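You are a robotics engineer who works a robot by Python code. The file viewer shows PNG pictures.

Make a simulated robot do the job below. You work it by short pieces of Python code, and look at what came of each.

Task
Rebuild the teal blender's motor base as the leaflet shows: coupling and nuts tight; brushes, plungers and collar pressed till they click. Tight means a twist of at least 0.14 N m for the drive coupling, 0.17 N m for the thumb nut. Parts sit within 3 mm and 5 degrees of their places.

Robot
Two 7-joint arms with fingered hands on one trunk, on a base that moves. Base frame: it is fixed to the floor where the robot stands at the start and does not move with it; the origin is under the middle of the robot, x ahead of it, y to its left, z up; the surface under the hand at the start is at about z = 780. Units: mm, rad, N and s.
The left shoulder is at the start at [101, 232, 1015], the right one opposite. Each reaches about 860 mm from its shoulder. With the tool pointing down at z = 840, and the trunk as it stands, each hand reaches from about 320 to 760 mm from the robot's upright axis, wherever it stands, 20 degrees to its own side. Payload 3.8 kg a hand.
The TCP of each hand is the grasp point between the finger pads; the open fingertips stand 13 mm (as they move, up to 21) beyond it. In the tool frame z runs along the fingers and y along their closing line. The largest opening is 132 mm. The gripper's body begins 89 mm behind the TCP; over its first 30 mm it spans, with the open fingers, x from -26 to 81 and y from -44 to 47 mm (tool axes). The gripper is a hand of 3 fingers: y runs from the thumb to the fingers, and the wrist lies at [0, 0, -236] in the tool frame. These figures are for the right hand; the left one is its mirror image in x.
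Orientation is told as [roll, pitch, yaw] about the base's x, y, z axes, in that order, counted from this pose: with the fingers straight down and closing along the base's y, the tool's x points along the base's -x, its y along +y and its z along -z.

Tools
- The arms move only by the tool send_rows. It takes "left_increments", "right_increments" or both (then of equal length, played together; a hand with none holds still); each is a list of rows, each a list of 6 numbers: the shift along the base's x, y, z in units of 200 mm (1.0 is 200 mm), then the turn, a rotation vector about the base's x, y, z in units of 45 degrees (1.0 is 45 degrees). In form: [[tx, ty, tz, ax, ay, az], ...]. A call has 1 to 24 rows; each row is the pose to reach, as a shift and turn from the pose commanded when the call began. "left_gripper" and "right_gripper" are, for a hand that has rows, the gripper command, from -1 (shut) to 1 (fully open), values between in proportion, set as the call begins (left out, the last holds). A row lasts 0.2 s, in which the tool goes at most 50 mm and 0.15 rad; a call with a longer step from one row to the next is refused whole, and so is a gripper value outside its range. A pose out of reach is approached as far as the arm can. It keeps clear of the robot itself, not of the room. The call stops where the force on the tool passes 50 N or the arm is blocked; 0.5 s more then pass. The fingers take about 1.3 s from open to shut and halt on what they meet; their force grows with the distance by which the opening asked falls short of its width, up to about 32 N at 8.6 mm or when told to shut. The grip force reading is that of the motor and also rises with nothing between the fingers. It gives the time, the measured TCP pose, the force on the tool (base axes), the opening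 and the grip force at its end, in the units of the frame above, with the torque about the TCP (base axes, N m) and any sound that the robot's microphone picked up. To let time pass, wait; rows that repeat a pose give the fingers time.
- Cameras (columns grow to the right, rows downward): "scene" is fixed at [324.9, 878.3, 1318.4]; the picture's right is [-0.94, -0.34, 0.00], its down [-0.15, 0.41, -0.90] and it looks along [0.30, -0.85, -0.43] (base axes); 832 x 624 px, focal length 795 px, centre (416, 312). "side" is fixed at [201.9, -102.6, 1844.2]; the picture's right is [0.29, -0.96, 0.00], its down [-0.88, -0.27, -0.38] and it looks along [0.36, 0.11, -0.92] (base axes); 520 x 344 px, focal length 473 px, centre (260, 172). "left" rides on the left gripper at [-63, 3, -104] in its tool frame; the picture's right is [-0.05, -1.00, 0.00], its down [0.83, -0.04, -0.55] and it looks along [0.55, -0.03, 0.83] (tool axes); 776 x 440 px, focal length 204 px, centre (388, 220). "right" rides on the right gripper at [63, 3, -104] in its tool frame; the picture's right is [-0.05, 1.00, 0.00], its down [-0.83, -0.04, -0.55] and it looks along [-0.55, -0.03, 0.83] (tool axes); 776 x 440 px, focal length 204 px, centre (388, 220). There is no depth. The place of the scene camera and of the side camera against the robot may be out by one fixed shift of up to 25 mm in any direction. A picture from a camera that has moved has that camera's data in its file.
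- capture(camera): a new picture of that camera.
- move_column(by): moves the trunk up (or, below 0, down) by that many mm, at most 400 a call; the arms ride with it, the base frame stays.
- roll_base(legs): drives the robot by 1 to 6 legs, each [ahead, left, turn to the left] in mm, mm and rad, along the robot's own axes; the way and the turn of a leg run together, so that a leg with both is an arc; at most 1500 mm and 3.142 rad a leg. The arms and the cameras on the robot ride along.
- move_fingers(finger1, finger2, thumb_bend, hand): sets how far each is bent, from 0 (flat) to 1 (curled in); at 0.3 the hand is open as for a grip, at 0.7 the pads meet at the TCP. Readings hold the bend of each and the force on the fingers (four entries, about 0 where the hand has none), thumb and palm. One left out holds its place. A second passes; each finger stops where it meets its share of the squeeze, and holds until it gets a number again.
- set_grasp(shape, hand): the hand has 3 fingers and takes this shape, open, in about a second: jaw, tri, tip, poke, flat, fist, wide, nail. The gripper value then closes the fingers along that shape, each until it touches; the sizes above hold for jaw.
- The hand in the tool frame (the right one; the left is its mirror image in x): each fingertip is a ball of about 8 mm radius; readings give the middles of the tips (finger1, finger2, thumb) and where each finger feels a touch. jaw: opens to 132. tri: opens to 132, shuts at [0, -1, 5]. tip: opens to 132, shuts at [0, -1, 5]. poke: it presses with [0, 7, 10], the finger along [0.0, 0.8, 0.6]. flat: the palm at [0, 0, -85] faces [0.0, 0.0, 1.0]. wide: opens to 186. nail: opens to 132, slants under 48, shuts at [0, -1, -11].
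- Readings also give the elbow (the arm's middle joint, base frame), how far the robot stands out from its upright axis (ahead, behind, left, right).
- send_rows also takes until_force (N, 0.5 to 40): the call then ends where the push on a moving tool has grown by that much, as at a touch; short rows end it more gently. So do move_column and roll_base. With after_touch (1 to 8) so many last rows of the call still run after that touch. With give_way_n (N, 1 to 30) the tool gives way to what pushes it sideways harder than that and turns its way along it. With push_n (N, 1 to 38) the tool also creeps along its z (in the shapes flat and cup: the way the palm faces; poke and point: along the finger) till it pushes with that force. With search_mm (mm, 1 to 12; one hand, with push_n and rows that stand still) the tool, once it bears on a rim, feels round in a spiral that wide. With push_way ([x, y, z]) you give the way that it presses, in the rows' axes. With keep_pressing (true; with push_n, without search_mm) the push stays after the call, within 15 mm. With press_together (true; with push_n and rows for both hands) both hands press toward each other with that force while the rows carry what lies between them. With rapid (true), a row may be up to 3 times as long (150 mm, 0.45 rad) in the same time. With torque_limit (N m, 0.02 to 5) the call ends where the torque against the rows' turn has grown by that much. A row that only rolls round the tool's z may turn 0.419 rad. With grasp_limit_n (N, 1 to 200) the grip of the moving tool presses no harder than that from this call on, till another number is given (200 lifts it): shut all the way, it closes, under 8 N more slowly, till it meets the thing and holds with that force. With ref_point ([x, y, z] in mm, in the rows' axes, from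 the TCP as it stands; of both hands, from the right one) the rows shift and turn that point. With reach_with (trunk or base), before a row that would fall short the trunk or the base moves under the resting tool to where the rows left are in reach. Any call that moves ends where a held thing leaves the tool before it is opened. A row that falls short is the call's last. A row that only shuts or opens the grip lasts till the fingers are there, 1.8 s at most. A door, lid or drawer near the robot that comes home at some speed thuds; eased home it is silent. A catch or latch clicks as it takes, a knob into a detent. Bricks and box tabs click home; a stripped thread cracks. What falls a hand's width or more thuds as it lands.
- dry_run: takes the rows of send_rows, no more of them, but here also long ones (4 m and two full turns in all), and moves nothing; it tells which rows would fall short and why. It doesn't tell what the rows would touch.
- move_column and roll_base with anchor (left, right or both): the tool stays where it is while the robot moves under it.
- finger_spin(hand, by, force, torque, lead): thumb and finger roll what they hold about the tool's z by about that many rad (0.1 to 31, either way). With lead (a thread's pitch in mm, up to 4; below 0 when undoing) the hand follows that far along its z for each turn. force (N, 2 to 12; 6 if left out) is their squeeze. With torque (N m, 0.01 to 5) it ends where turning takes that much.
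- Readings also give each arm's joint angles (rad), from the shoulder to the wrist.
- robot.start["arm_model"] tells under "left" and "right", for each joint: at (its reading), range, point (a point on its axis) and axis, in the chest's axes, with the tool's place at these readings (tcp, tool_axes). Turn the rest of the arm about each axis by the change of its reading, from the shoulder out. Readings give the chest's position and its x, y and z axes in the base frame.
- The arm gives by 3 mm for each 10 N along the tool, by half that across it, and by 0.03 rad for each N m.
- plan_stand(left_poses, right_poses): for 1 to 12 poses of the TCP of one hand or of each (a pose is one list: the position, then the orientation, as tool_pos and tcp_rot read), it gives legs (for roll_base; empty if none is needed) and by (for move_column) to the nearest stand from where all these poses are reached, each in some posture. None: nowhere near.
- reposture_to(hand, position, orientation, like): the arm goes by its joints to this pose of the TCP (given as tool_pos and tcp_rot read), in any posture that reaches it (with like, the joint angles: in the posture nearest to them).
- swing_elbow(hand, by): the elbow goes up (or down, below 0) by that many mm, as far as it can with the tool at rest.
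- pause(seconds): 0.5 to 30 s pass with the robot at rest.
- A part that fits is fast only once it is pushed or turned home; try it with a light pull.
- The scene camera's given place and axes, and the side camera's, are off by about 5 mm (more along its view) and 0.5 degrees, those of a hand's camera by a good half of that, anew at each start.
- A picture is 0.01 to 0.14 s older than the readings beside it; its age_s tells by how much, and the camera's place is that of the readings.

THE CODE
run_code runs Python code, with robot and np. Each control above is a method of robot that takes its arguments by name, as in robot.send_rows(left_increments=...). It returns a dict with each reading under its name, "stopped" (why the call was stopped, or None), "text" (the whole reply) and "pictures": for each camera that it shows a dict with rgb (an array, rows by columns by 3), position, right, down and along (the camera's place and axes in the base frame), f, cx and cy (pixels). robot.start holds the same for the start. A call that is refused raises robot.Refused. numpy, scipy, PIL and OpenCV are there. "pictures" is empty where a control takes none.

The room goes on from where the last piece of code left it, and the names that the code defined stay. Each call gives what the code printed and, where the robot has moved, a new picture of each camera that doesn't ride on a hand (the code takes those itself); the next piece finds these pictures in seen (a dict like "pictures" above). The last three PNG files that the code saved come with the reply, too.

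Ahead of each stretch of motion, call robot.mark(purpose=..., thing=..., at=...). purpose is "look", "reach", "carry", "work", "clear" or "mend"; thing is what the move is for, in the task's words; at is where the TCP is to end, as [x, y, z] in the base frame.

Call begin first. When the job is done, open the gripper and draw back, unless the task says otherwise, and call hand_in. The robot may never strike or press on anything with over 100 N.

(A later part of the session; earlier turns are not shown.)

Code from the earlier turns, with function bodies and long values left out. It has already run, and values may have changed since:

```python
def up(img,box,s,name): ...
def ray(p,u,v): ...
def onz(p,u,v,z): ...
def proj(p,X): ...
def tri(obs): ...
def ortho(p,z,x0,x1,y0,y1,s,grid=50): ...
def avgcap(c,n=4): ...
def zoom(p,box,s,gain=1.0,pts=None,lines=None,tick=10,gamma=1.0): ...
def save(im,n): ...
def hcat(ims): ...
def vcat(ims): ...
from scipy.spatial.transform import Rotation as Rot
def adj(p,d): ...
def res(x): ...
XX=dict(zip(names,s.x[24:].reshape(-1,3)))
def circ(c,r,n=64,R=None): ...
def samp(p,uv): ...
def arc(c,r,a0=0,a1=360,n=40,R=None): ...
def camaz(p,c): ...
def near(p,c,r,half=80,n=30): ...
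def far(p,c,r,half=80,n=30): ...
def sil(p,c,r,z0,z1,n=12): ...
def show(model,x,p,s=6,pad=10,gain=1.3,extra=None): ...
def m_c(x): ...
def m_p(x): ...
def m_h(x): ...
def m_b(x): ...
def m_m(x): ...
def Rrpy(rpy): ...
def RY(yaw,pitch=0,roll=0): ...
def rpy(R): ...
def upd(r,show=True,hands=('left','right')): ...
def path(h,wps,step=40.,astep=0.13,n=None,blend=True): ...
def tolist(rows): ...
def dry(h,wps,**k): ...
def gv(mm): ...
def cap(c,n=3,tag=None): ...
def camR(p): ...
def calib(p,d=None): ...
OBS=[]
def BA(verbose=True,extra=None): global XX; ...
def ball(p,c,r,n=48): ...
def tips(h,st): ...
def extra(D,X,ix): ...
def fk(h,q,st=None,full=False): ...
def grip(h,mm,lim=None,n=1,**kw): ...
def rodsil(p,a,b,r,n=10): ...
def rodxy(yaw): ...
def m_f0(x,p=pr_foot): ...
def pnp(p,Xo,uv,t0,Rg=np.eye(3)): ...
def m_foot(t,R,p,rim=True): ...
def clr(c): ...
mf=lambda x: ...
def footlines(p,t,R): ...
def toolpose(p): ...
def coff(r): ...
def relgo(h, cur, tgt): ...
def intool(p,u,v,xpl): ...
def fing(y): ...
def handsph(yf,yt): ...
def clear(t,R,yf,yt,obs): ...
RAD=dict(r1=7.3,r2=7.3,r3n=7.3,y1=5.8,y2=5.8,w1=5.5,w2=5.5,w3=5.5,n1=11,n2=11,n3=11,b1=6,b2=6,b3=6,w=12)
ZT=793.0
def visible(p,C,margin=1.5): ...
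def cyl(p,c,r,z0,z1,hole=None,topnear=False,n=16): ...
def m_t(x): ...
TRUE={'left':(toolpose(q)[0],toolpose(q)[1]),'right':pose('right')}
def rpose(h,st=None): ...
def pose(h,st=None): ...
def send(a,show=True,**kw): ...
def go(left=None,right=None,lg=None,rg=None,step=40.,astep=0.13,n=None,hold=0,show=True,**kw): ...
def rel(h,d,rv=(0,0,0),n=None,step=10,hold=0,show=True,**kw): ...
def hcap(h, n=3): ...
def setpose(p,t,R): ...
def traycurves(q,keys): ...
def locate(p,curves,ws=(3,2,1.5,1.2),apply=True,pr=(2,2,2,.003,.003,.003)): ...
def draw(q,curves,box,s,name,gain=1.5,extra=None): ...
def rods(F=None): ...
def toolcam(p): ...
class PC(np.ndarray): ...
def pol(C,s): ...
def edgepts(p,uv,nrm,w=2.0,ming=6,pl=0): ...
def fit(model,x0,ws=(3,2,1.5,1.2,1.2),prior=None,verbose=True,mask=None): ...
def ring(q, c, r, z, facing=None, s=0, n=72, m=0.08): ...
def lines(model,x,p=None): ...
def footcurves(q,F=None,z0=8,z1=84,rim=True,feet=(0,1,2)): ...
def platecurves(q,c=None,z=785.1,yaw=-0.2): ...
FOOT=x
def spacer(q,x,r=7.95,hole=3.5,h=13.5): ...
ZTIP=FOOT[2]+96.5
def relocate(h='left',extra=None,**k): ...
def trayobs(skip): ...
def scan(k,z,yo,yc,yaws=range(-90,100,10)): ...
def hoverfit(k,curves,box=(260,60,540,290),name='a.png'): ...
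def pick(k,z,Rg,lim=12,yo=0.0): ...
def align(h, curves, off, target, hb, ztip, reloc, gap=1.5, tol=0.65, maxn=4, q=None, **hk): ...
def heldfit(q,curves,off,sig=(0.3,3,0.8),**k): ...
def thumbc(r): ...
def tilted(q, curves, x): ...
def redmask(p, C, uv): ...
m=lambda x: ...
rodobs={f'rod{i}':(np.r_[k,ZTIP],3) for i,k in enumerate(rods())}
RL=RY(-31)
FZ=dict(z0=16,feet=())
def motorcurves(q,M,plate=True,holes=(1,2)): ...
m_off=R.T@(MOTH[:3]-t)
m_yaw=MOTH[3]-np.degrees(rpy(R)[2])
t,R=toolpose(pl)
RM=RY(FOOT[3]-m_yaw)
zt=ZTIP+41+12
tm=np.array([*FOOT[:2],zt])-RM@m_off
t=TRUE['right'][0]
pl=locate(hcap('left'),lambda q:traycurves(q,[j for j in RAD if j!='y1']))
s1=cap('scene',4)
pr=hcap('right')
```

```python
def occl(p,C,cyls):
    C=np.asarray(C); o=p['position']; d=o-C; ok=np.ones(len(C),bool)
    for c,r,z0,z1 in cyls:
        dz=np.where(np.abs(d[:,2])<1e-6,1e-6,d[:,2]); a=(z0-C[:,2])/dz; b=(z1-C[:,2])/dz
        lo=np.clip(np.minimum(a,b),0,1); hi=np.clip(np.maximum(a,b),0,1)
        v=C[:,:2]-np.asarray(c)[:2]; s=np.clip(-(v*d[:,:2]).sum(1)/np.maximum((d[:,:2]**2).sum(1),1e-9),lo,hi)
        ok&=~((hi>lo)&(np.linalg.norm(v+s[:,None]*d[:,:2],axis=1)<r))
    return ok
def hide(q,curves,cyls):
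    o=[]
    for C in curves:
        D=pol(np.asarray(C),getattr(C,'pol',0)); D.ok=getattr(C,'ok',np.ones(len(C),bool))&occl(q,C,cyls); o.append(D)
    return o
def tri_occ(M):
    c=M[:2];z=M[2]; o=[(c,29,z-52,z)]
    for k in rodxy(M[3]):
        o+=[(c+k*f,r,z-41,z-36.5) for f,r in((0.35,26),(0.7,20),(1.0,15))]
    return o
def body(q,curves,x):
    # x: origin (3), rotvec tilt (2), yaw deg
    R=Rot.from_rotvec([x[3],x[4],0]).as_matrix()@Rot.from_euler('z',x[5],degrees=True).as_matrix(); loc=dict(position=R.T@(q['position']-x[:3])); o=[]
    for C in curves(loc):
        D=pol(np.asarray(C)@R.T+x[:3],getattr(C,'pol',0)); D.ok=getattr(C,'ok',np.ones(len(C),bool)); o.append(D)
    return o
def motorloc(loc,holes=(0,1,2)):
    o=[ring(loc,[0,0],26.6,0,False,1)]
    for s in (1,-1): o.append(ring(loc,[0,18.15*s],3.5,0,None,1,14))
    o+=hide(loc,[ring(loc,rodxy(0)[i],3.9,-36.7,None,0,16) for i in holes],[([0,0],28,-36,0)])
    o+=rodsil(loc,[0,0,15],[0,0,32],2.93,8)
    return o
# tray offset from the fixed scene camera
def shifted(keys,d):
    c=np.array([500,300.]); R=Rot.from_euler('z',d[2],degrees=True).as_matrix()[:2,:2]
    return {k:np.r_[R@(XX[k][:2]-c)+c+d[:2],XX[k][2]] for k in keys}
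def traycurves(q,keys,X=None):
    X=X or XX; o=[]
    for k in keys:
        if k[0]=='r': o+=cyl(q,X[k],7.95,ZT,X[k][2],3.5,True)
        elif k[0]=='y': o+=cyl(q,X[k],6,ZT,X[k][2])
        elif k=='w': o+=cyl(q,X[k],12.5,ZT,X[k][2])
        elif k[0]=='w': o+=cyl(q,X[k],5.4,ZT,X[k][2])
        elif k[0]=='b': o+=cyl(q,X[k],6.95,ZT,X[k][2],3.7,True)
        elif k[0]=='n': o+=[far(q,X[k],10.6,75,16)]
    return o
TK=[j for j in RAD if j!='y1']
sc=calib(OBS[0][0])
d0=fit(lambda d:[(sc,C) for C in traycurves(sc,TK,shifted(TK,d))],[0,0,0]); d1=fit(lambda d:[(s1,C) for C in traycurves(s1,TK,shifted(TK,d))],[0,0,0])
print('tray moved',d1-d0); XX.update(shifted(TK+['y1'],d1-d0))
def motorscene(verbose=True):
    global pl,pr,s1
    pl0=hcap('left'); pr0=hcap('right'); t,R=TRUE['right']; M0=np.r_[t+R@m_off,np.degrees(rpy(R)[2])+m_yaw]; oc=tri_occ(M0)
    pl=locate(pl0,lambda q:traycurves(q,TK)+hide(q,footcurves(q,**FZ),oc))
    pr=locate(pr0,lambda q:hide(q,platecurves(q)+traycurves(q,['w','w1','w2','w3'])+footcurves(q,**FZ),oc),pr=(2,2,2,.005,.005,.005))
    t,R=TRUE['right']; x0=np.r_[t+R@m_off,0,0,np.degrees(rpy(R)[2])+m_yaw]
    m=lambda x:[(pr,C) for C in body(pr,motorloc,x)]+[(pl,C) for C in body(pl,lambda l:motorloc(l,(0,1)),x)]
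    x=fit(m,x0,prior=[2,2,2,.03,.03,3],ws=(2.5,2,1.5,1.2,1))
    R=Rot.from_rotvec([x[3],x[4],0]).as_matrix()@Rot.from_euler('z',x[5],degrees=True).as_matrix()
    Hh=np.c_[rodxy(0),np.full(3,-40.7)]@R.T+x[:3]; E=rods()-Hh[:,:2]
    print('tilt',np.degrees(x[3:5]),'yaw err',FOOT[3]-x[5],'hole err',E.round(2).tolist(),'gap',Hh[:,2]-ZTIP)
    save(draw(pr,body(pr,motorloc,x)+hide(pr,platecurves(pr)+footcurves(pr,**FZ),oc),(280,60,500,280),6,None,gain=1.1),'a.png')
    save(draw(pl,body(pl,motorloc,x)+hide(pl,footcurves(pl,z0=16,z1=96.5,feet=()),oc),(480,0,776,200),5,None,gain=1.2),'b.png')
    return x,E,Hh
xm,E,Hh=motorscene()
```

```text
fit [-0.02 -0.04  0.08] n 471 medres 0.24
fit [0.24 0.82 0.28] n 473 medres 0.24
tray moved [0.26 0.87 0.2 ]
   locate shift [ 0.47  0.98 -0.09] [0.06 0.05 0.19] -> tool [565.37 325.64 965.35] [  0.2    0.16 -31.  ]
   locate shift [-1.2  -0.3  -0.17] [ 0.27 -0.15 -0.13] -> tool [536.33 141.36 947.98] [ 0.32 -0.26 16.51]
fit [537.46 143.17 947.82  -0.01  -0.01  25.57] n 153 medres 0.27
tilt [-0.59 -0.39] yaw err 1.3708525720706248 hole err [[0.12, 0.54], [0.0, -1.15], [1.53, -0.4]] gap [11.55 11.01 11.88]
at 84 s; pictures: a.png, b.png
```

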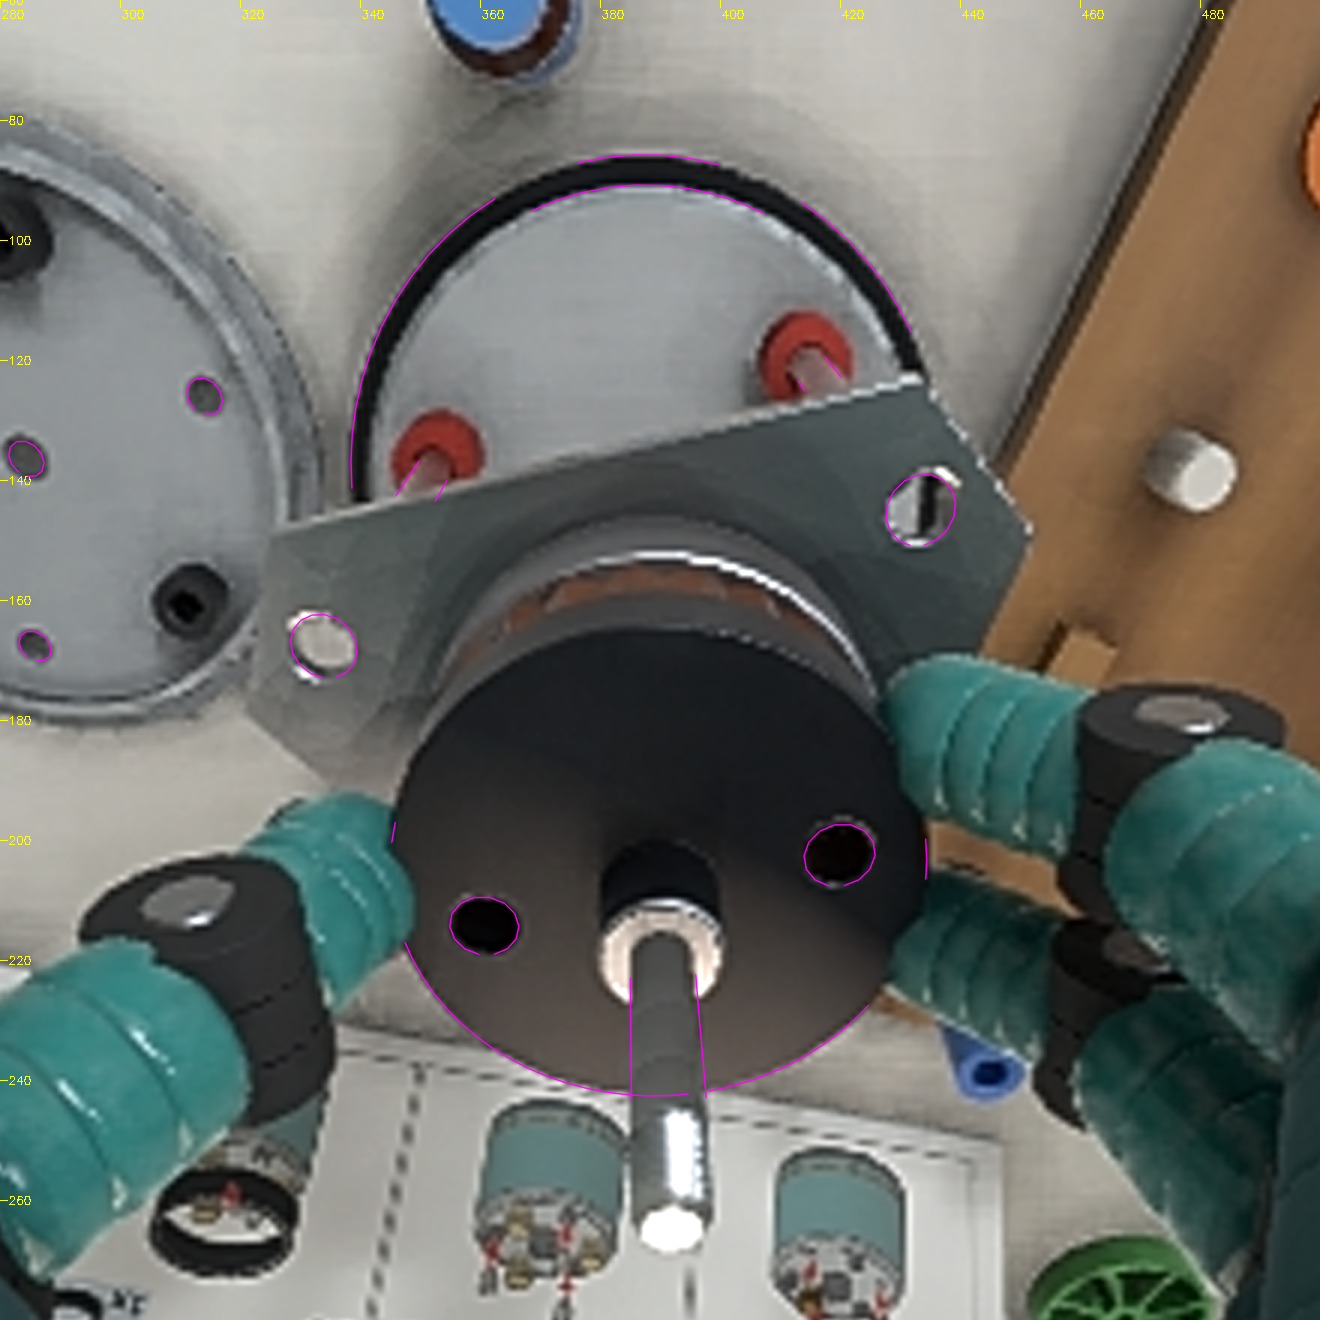

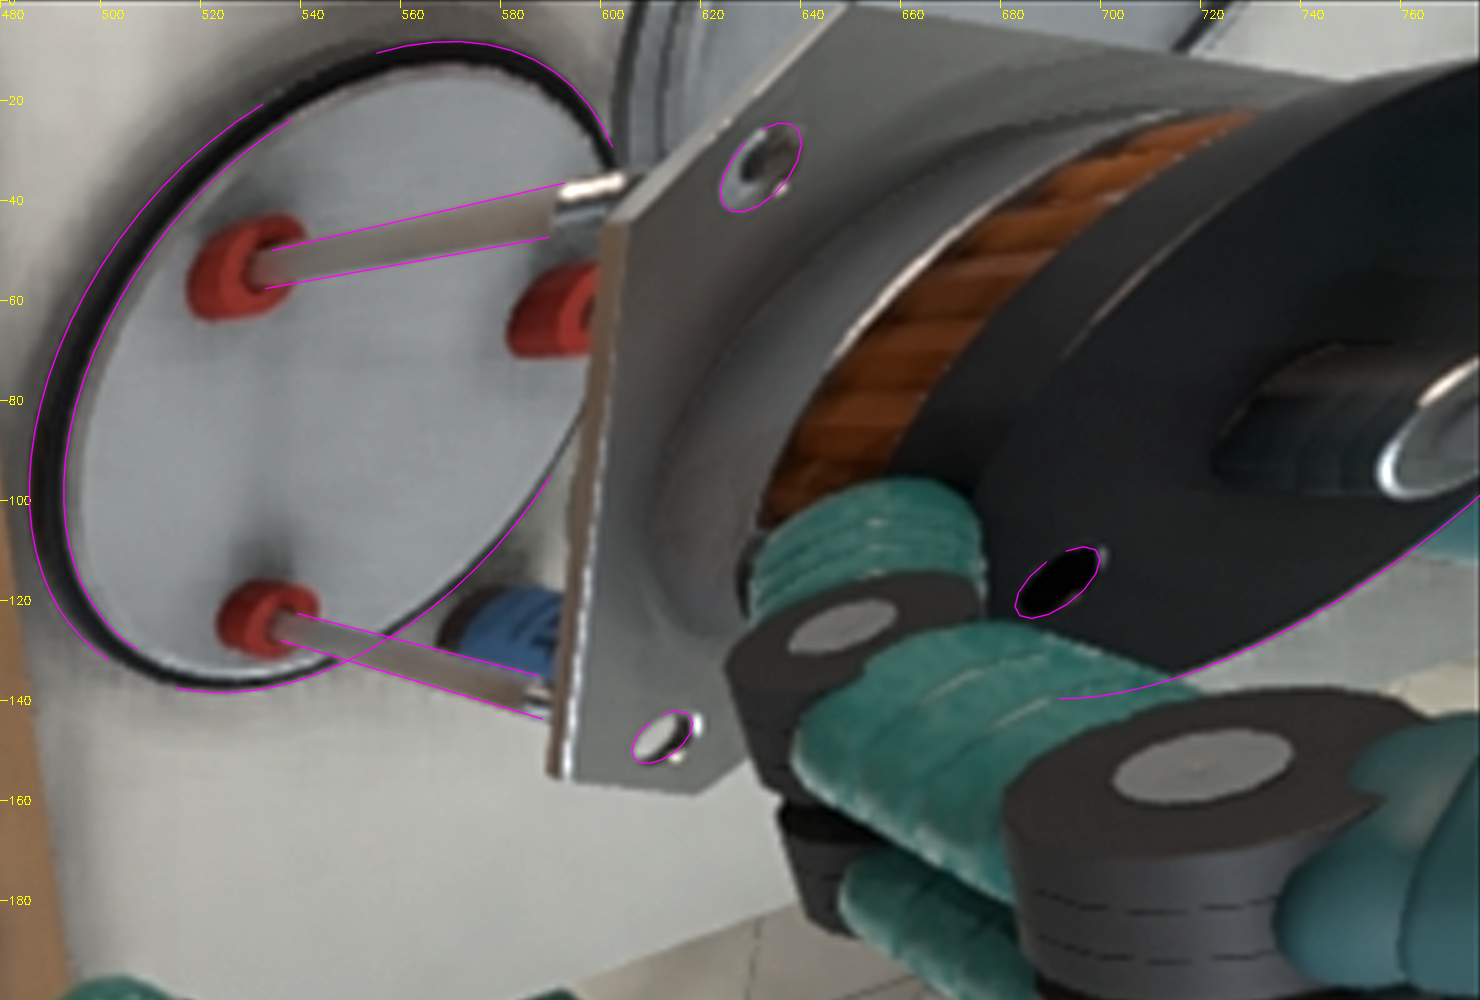

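```python
def correct(h,x,E,Hh,gap,tiltgain=1.0):
    rv=np.r_[-np.degrees(x[3:5])*tiltgain,FOOT[3]-x[5]]; Rc=Rot.from_rotvec(np.radians(rv)).as_matrix()
    c=Hh.mean(0); t=TRUE[h][0]; cn=np.r_[c[:2]+E.mean(0),ZTIP+gap]
    return rel(h,cn+Rc@(t-c)-t,rv,step=5)
r=correct('right',xm,E,Hh,2.5)
xm,E,Hh=motorscene()
```

```text
t 85.1 stopped: None
   right_touch [[8.9, 26.7, 5.2], [-9.7, 28.0, 5.2], [-1.4, -24.3, 4.7]]
   right joints allow a turn about the tool's z of [3.84, -2.269]
   right [539.6, 139.5, 939.9] [ 0.97 -0.34 17.7 ] F [0.0, -0.1, -5.7] M [-0.01, -0.02, 0.0] gap 45.3 gf 32.1 ff [15.3, 16.4, 0.0, 0.0, 30.4, 0.0]
   est right [537.25 140.55 939.01] [ 1.   -0.06 17.87]
   locate shift [-0.05  0.05 -0.01] [-0.01 -0.    0.  ] -> tool [565.33 325.66 965.35] [  0.19   0.15 -31.  ]
   locate shift [0.23 0.28 0.68] [-0.1  -0.19 -0.16] -> tool [537.86 140.47 939.85] [ 0.85 -0.21 17.72]
fit [538.89 142.38 939.77   0.    -0.01  27.03] n 174 medres 0.25
tilt [ 0.15 -0.33] yaw err -0.09199894872221392 hole err [[-0.8, -0.13], [-0.8, -0.01], [-0.9, -0.06]] gap [3.68 3.28 3.3 ]
at 85 s; pictures: scene, side, a.png, b.png
```

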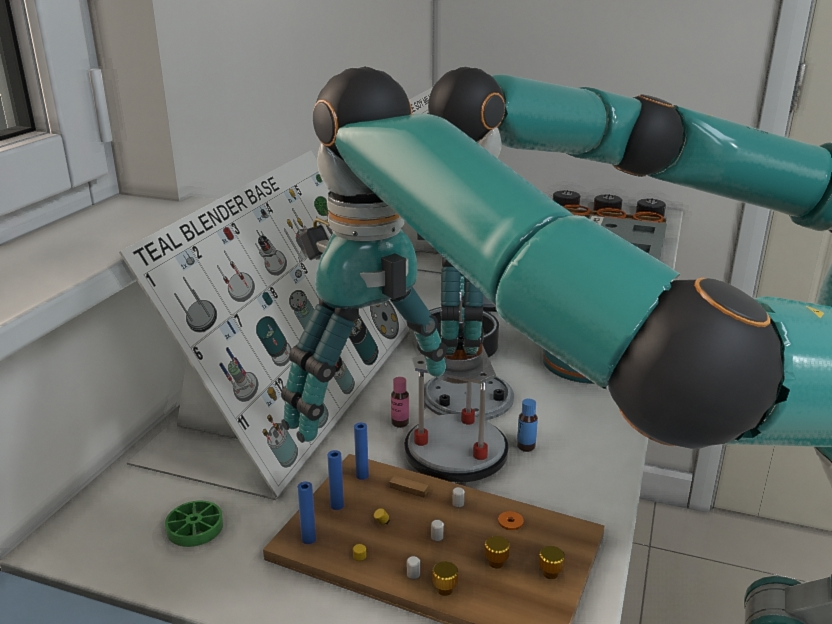

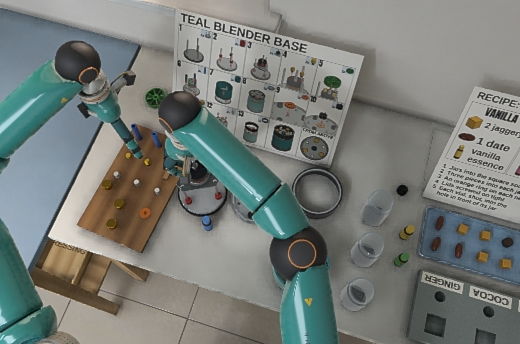

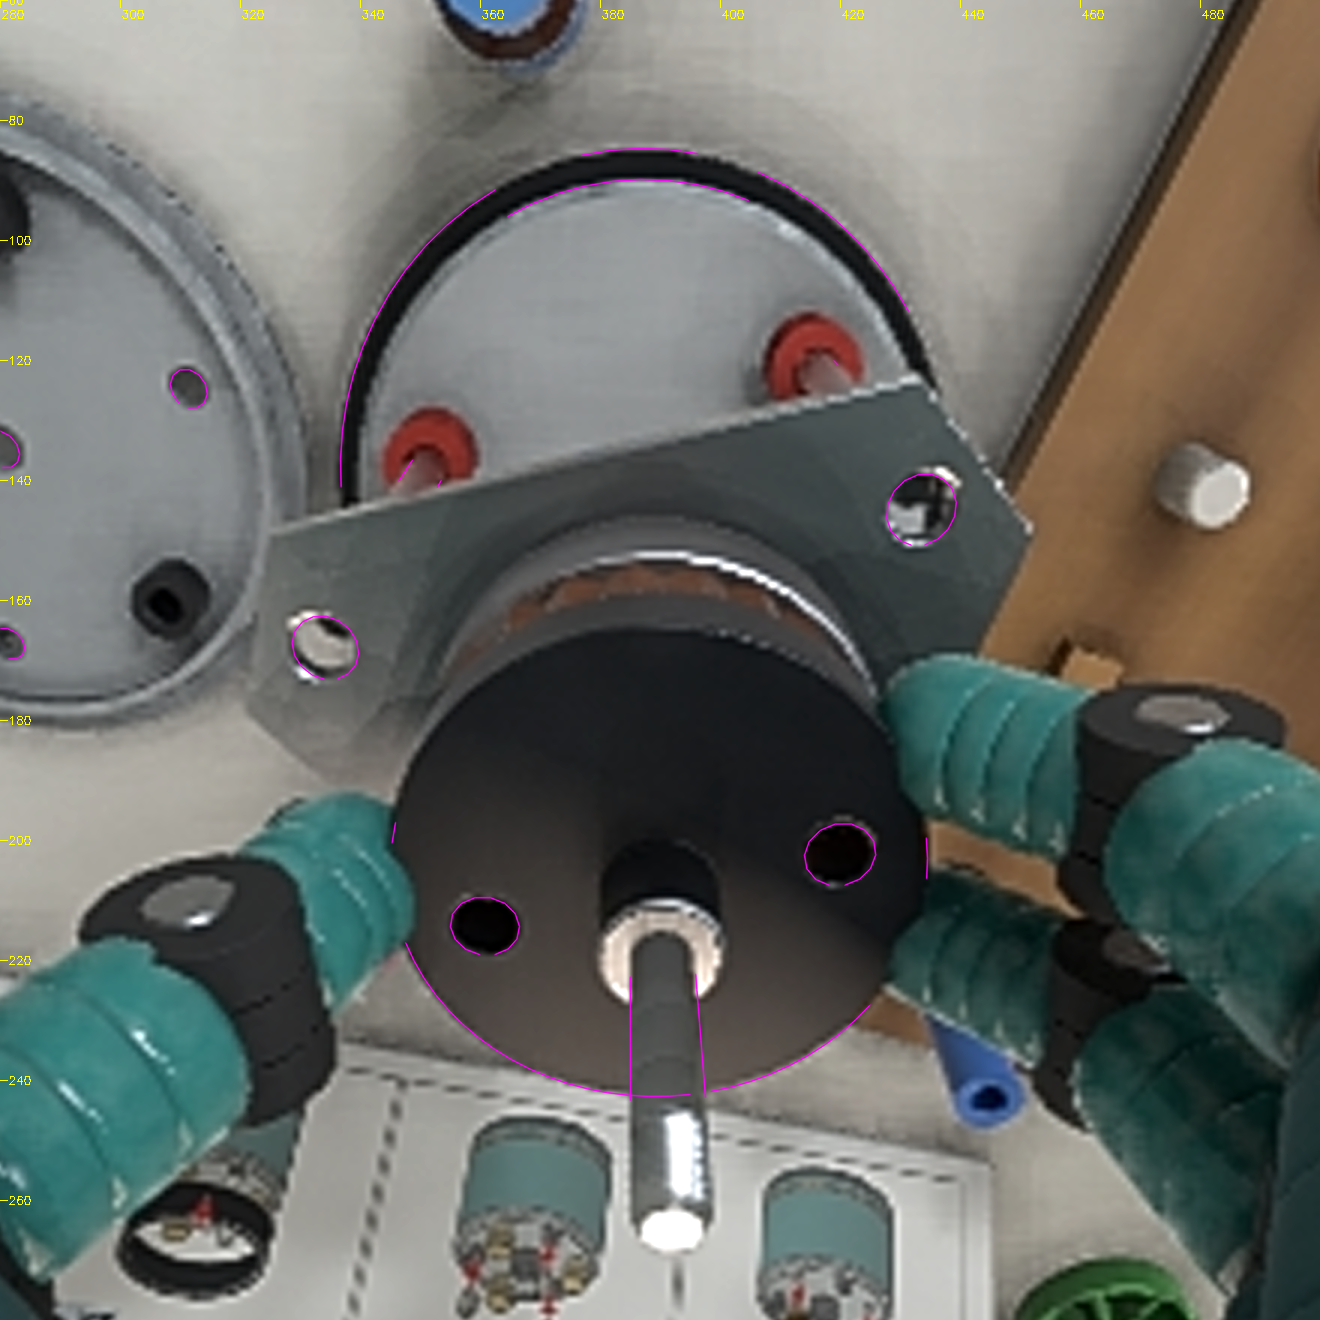

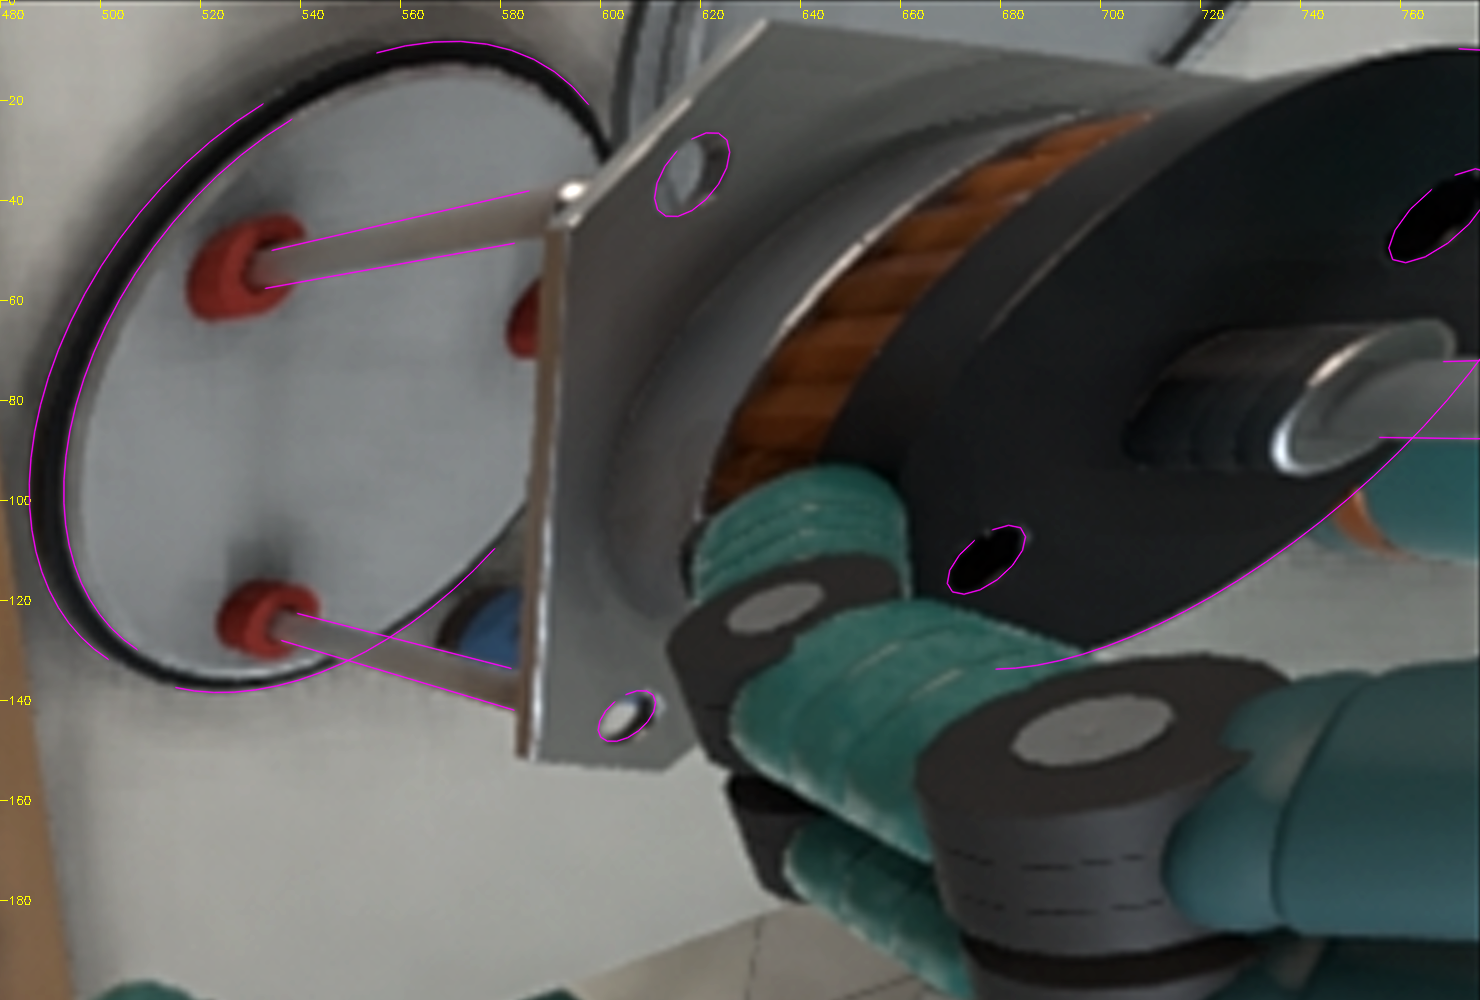

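```python
def rows(h,pts,**kw):
    return send({h+'_increments':tolist([list(np.array(p,float)/200)+[0,0,0] for p in pts])},**kw)
e=E.mean(0)
r=rows('right',[[*e,-1.5]]+[[*e,-1.5-2*i] for i in range(1,8)],until_force=5)
xm,E,Hh=motorscene()
```

```text
t 87.3 stopped: None
   right_touch [[9.0, 25.3, 4.6], [-9.8, 27.2, 4.4], [0.0, -25.3, 4.2]]
   right joints allow a turn about the tool's z of [3.84, -2.269]
   right [539.5, 138.6, 925.4] [ 0.97 -0.34 17.65] F [-0.3, 0.1, -4.4] M [0.01, -0.02, -0.01] gap 45.3 gf 32.1 ff [15.4, 16.4, 0.0, 0.1, 30.6, 0.0]
   est right [537.09 140.36 924.37] [ 0.86 -0.21 17.71]
   locate shift [ 0.15 -0.04  0.74] [-0.03 -0.01  0.  ] -> tool [565.5  325.57 966.07] [  0.18   0.13 -31.  ]
   locate shift [-0.35 -0.16  0.54] [ 0.03 -0.14  0.03] -> tool [537.01 140.27 925.07] [ 0.84 -0.36 17.74]
fit [538.62 142.19 924.72  -0.     0.    26.79] n 198 medres 0.30
tilt [-0.24  0.16] yaw err 0.14748488045403718 hole err [[-0.27, 0.49], [-0.28, 0.31], [-0.11, 0.39]] gap [-11.81 -11.63 -11.45]
at 87 s; pictures: scene, side, a.png, b.png
```

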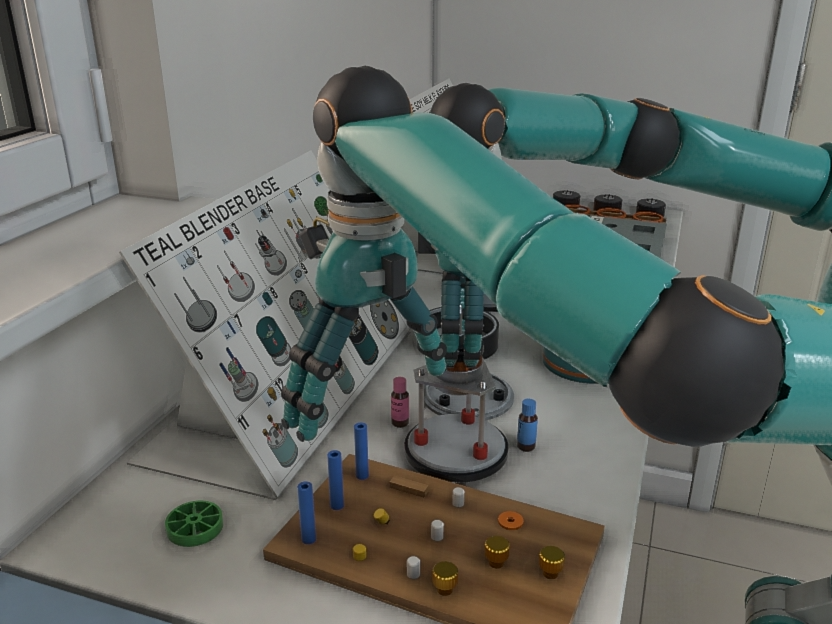

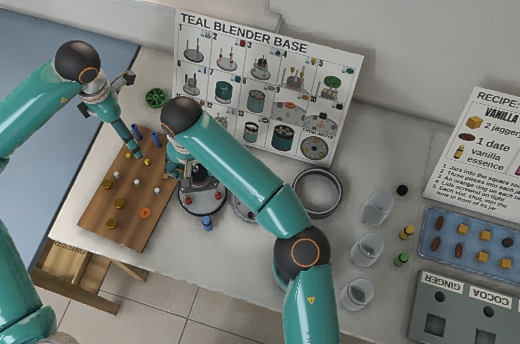

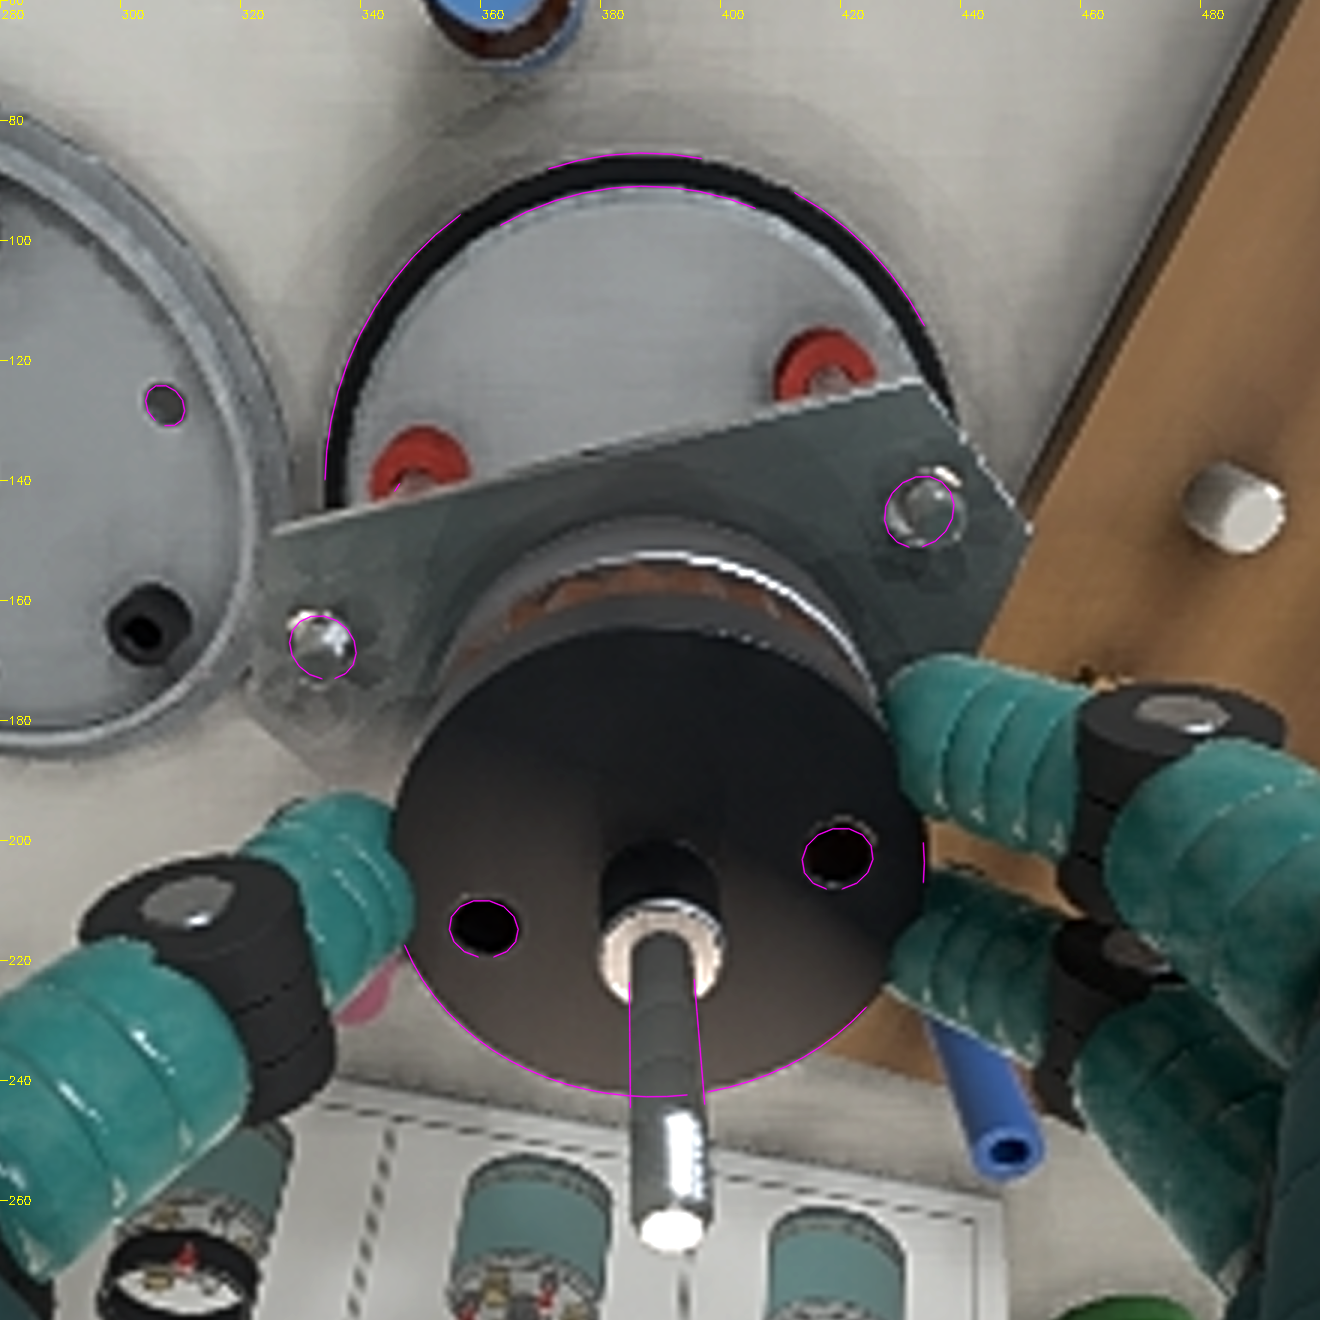

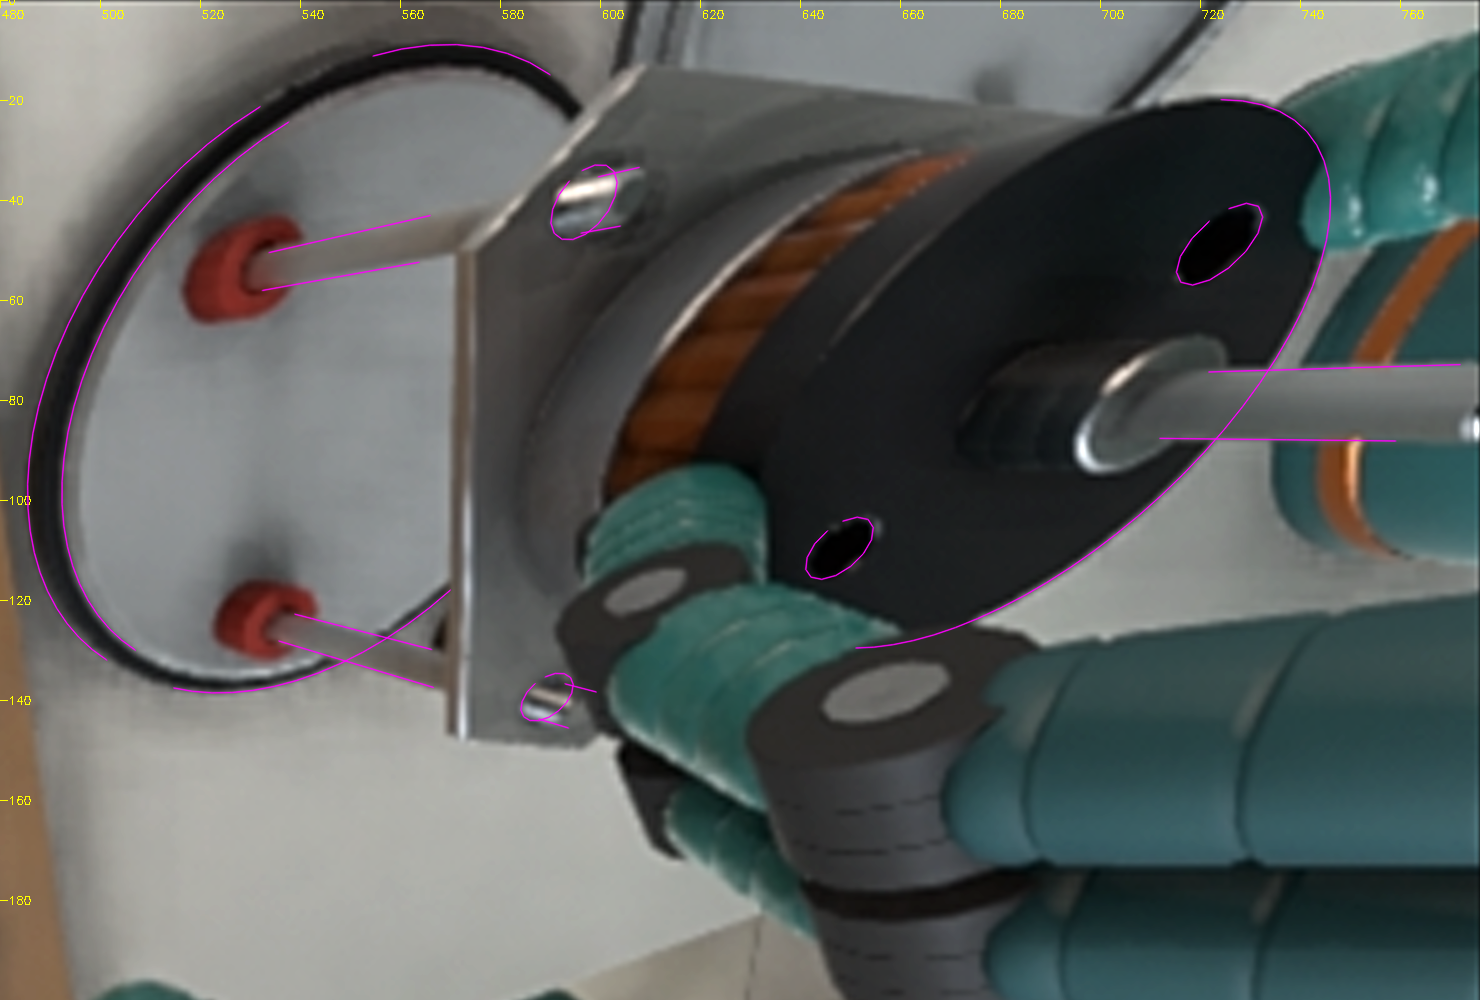

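```python
print(clear(TRUE['right'][0]-[0,0,72],TRUE['right'][1],31,31.6,rodobs))
r=rows('right',[[-0.1,0.2,-5*i] for i in range(1,14)]+[[-0.1,0.2,-65-2*i] for i in range(1,8)],until_force=6)
xm,E,Hh=motorscene()
```

```text
{'rod1': 0.5, 'rod2': 0.8, 'rod0': 26.9}
t 91.7 stopped: stopped in row 20 (right hand): the force on the tool changed by as much as was asked; the commanded pose now lies on the row's line, as far along as the tool got
   right_touch [[9.0, 25.6, 4.3], [-10.2, 26.9, 5.4], [-0.9, -25.5, 3.9]]
   right joints allow a turn about the tool's z of [3.665, -2.269]
   stopped in row 20 (right hand) the force on the tool changed by as much as was asked; the commanded pose now lies on the row's line, as far along as the tool got
   right [539.4, 141.0, 853.3] [ 0.86 -0.23 17.7 ] F [0.4, 0.4, -4.2] M [-0.02, -0.02, 0.02] gap 45.3 gf 31.9 ff [15.4, 17.3, 0.0, 0.0, 31.3, 0.1]
   est right [539.4 141.  853.3] [ 0.84 -0.36 17.74]
   locate shift [-0.34  0.31 -0.69] [-0.03  0.   -0.02] -> tool [565.17 325.85 965.38] [  0.15   0.11 -31.02]
   locate shift [-0.65 -0.13  0.12] [-0.06  0.25  0.06] -> tool [538.29 140.81 853.14] [ 0.86 -0.11 17.8 ]
fit [539.15 142.73 853.16   0.    -0.01  27.25] n 188 medres 0.26
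tilt [ 0.21 -0.57] yaw err -0.30464074184736134 hole err [[-1.17, -0.66], [-1.15, -0.28], [-1.48, -0.46]] gap [-82.76 -83.45 -83.36]
at 92 s; pictures: scene, side, a.png, b.png
```

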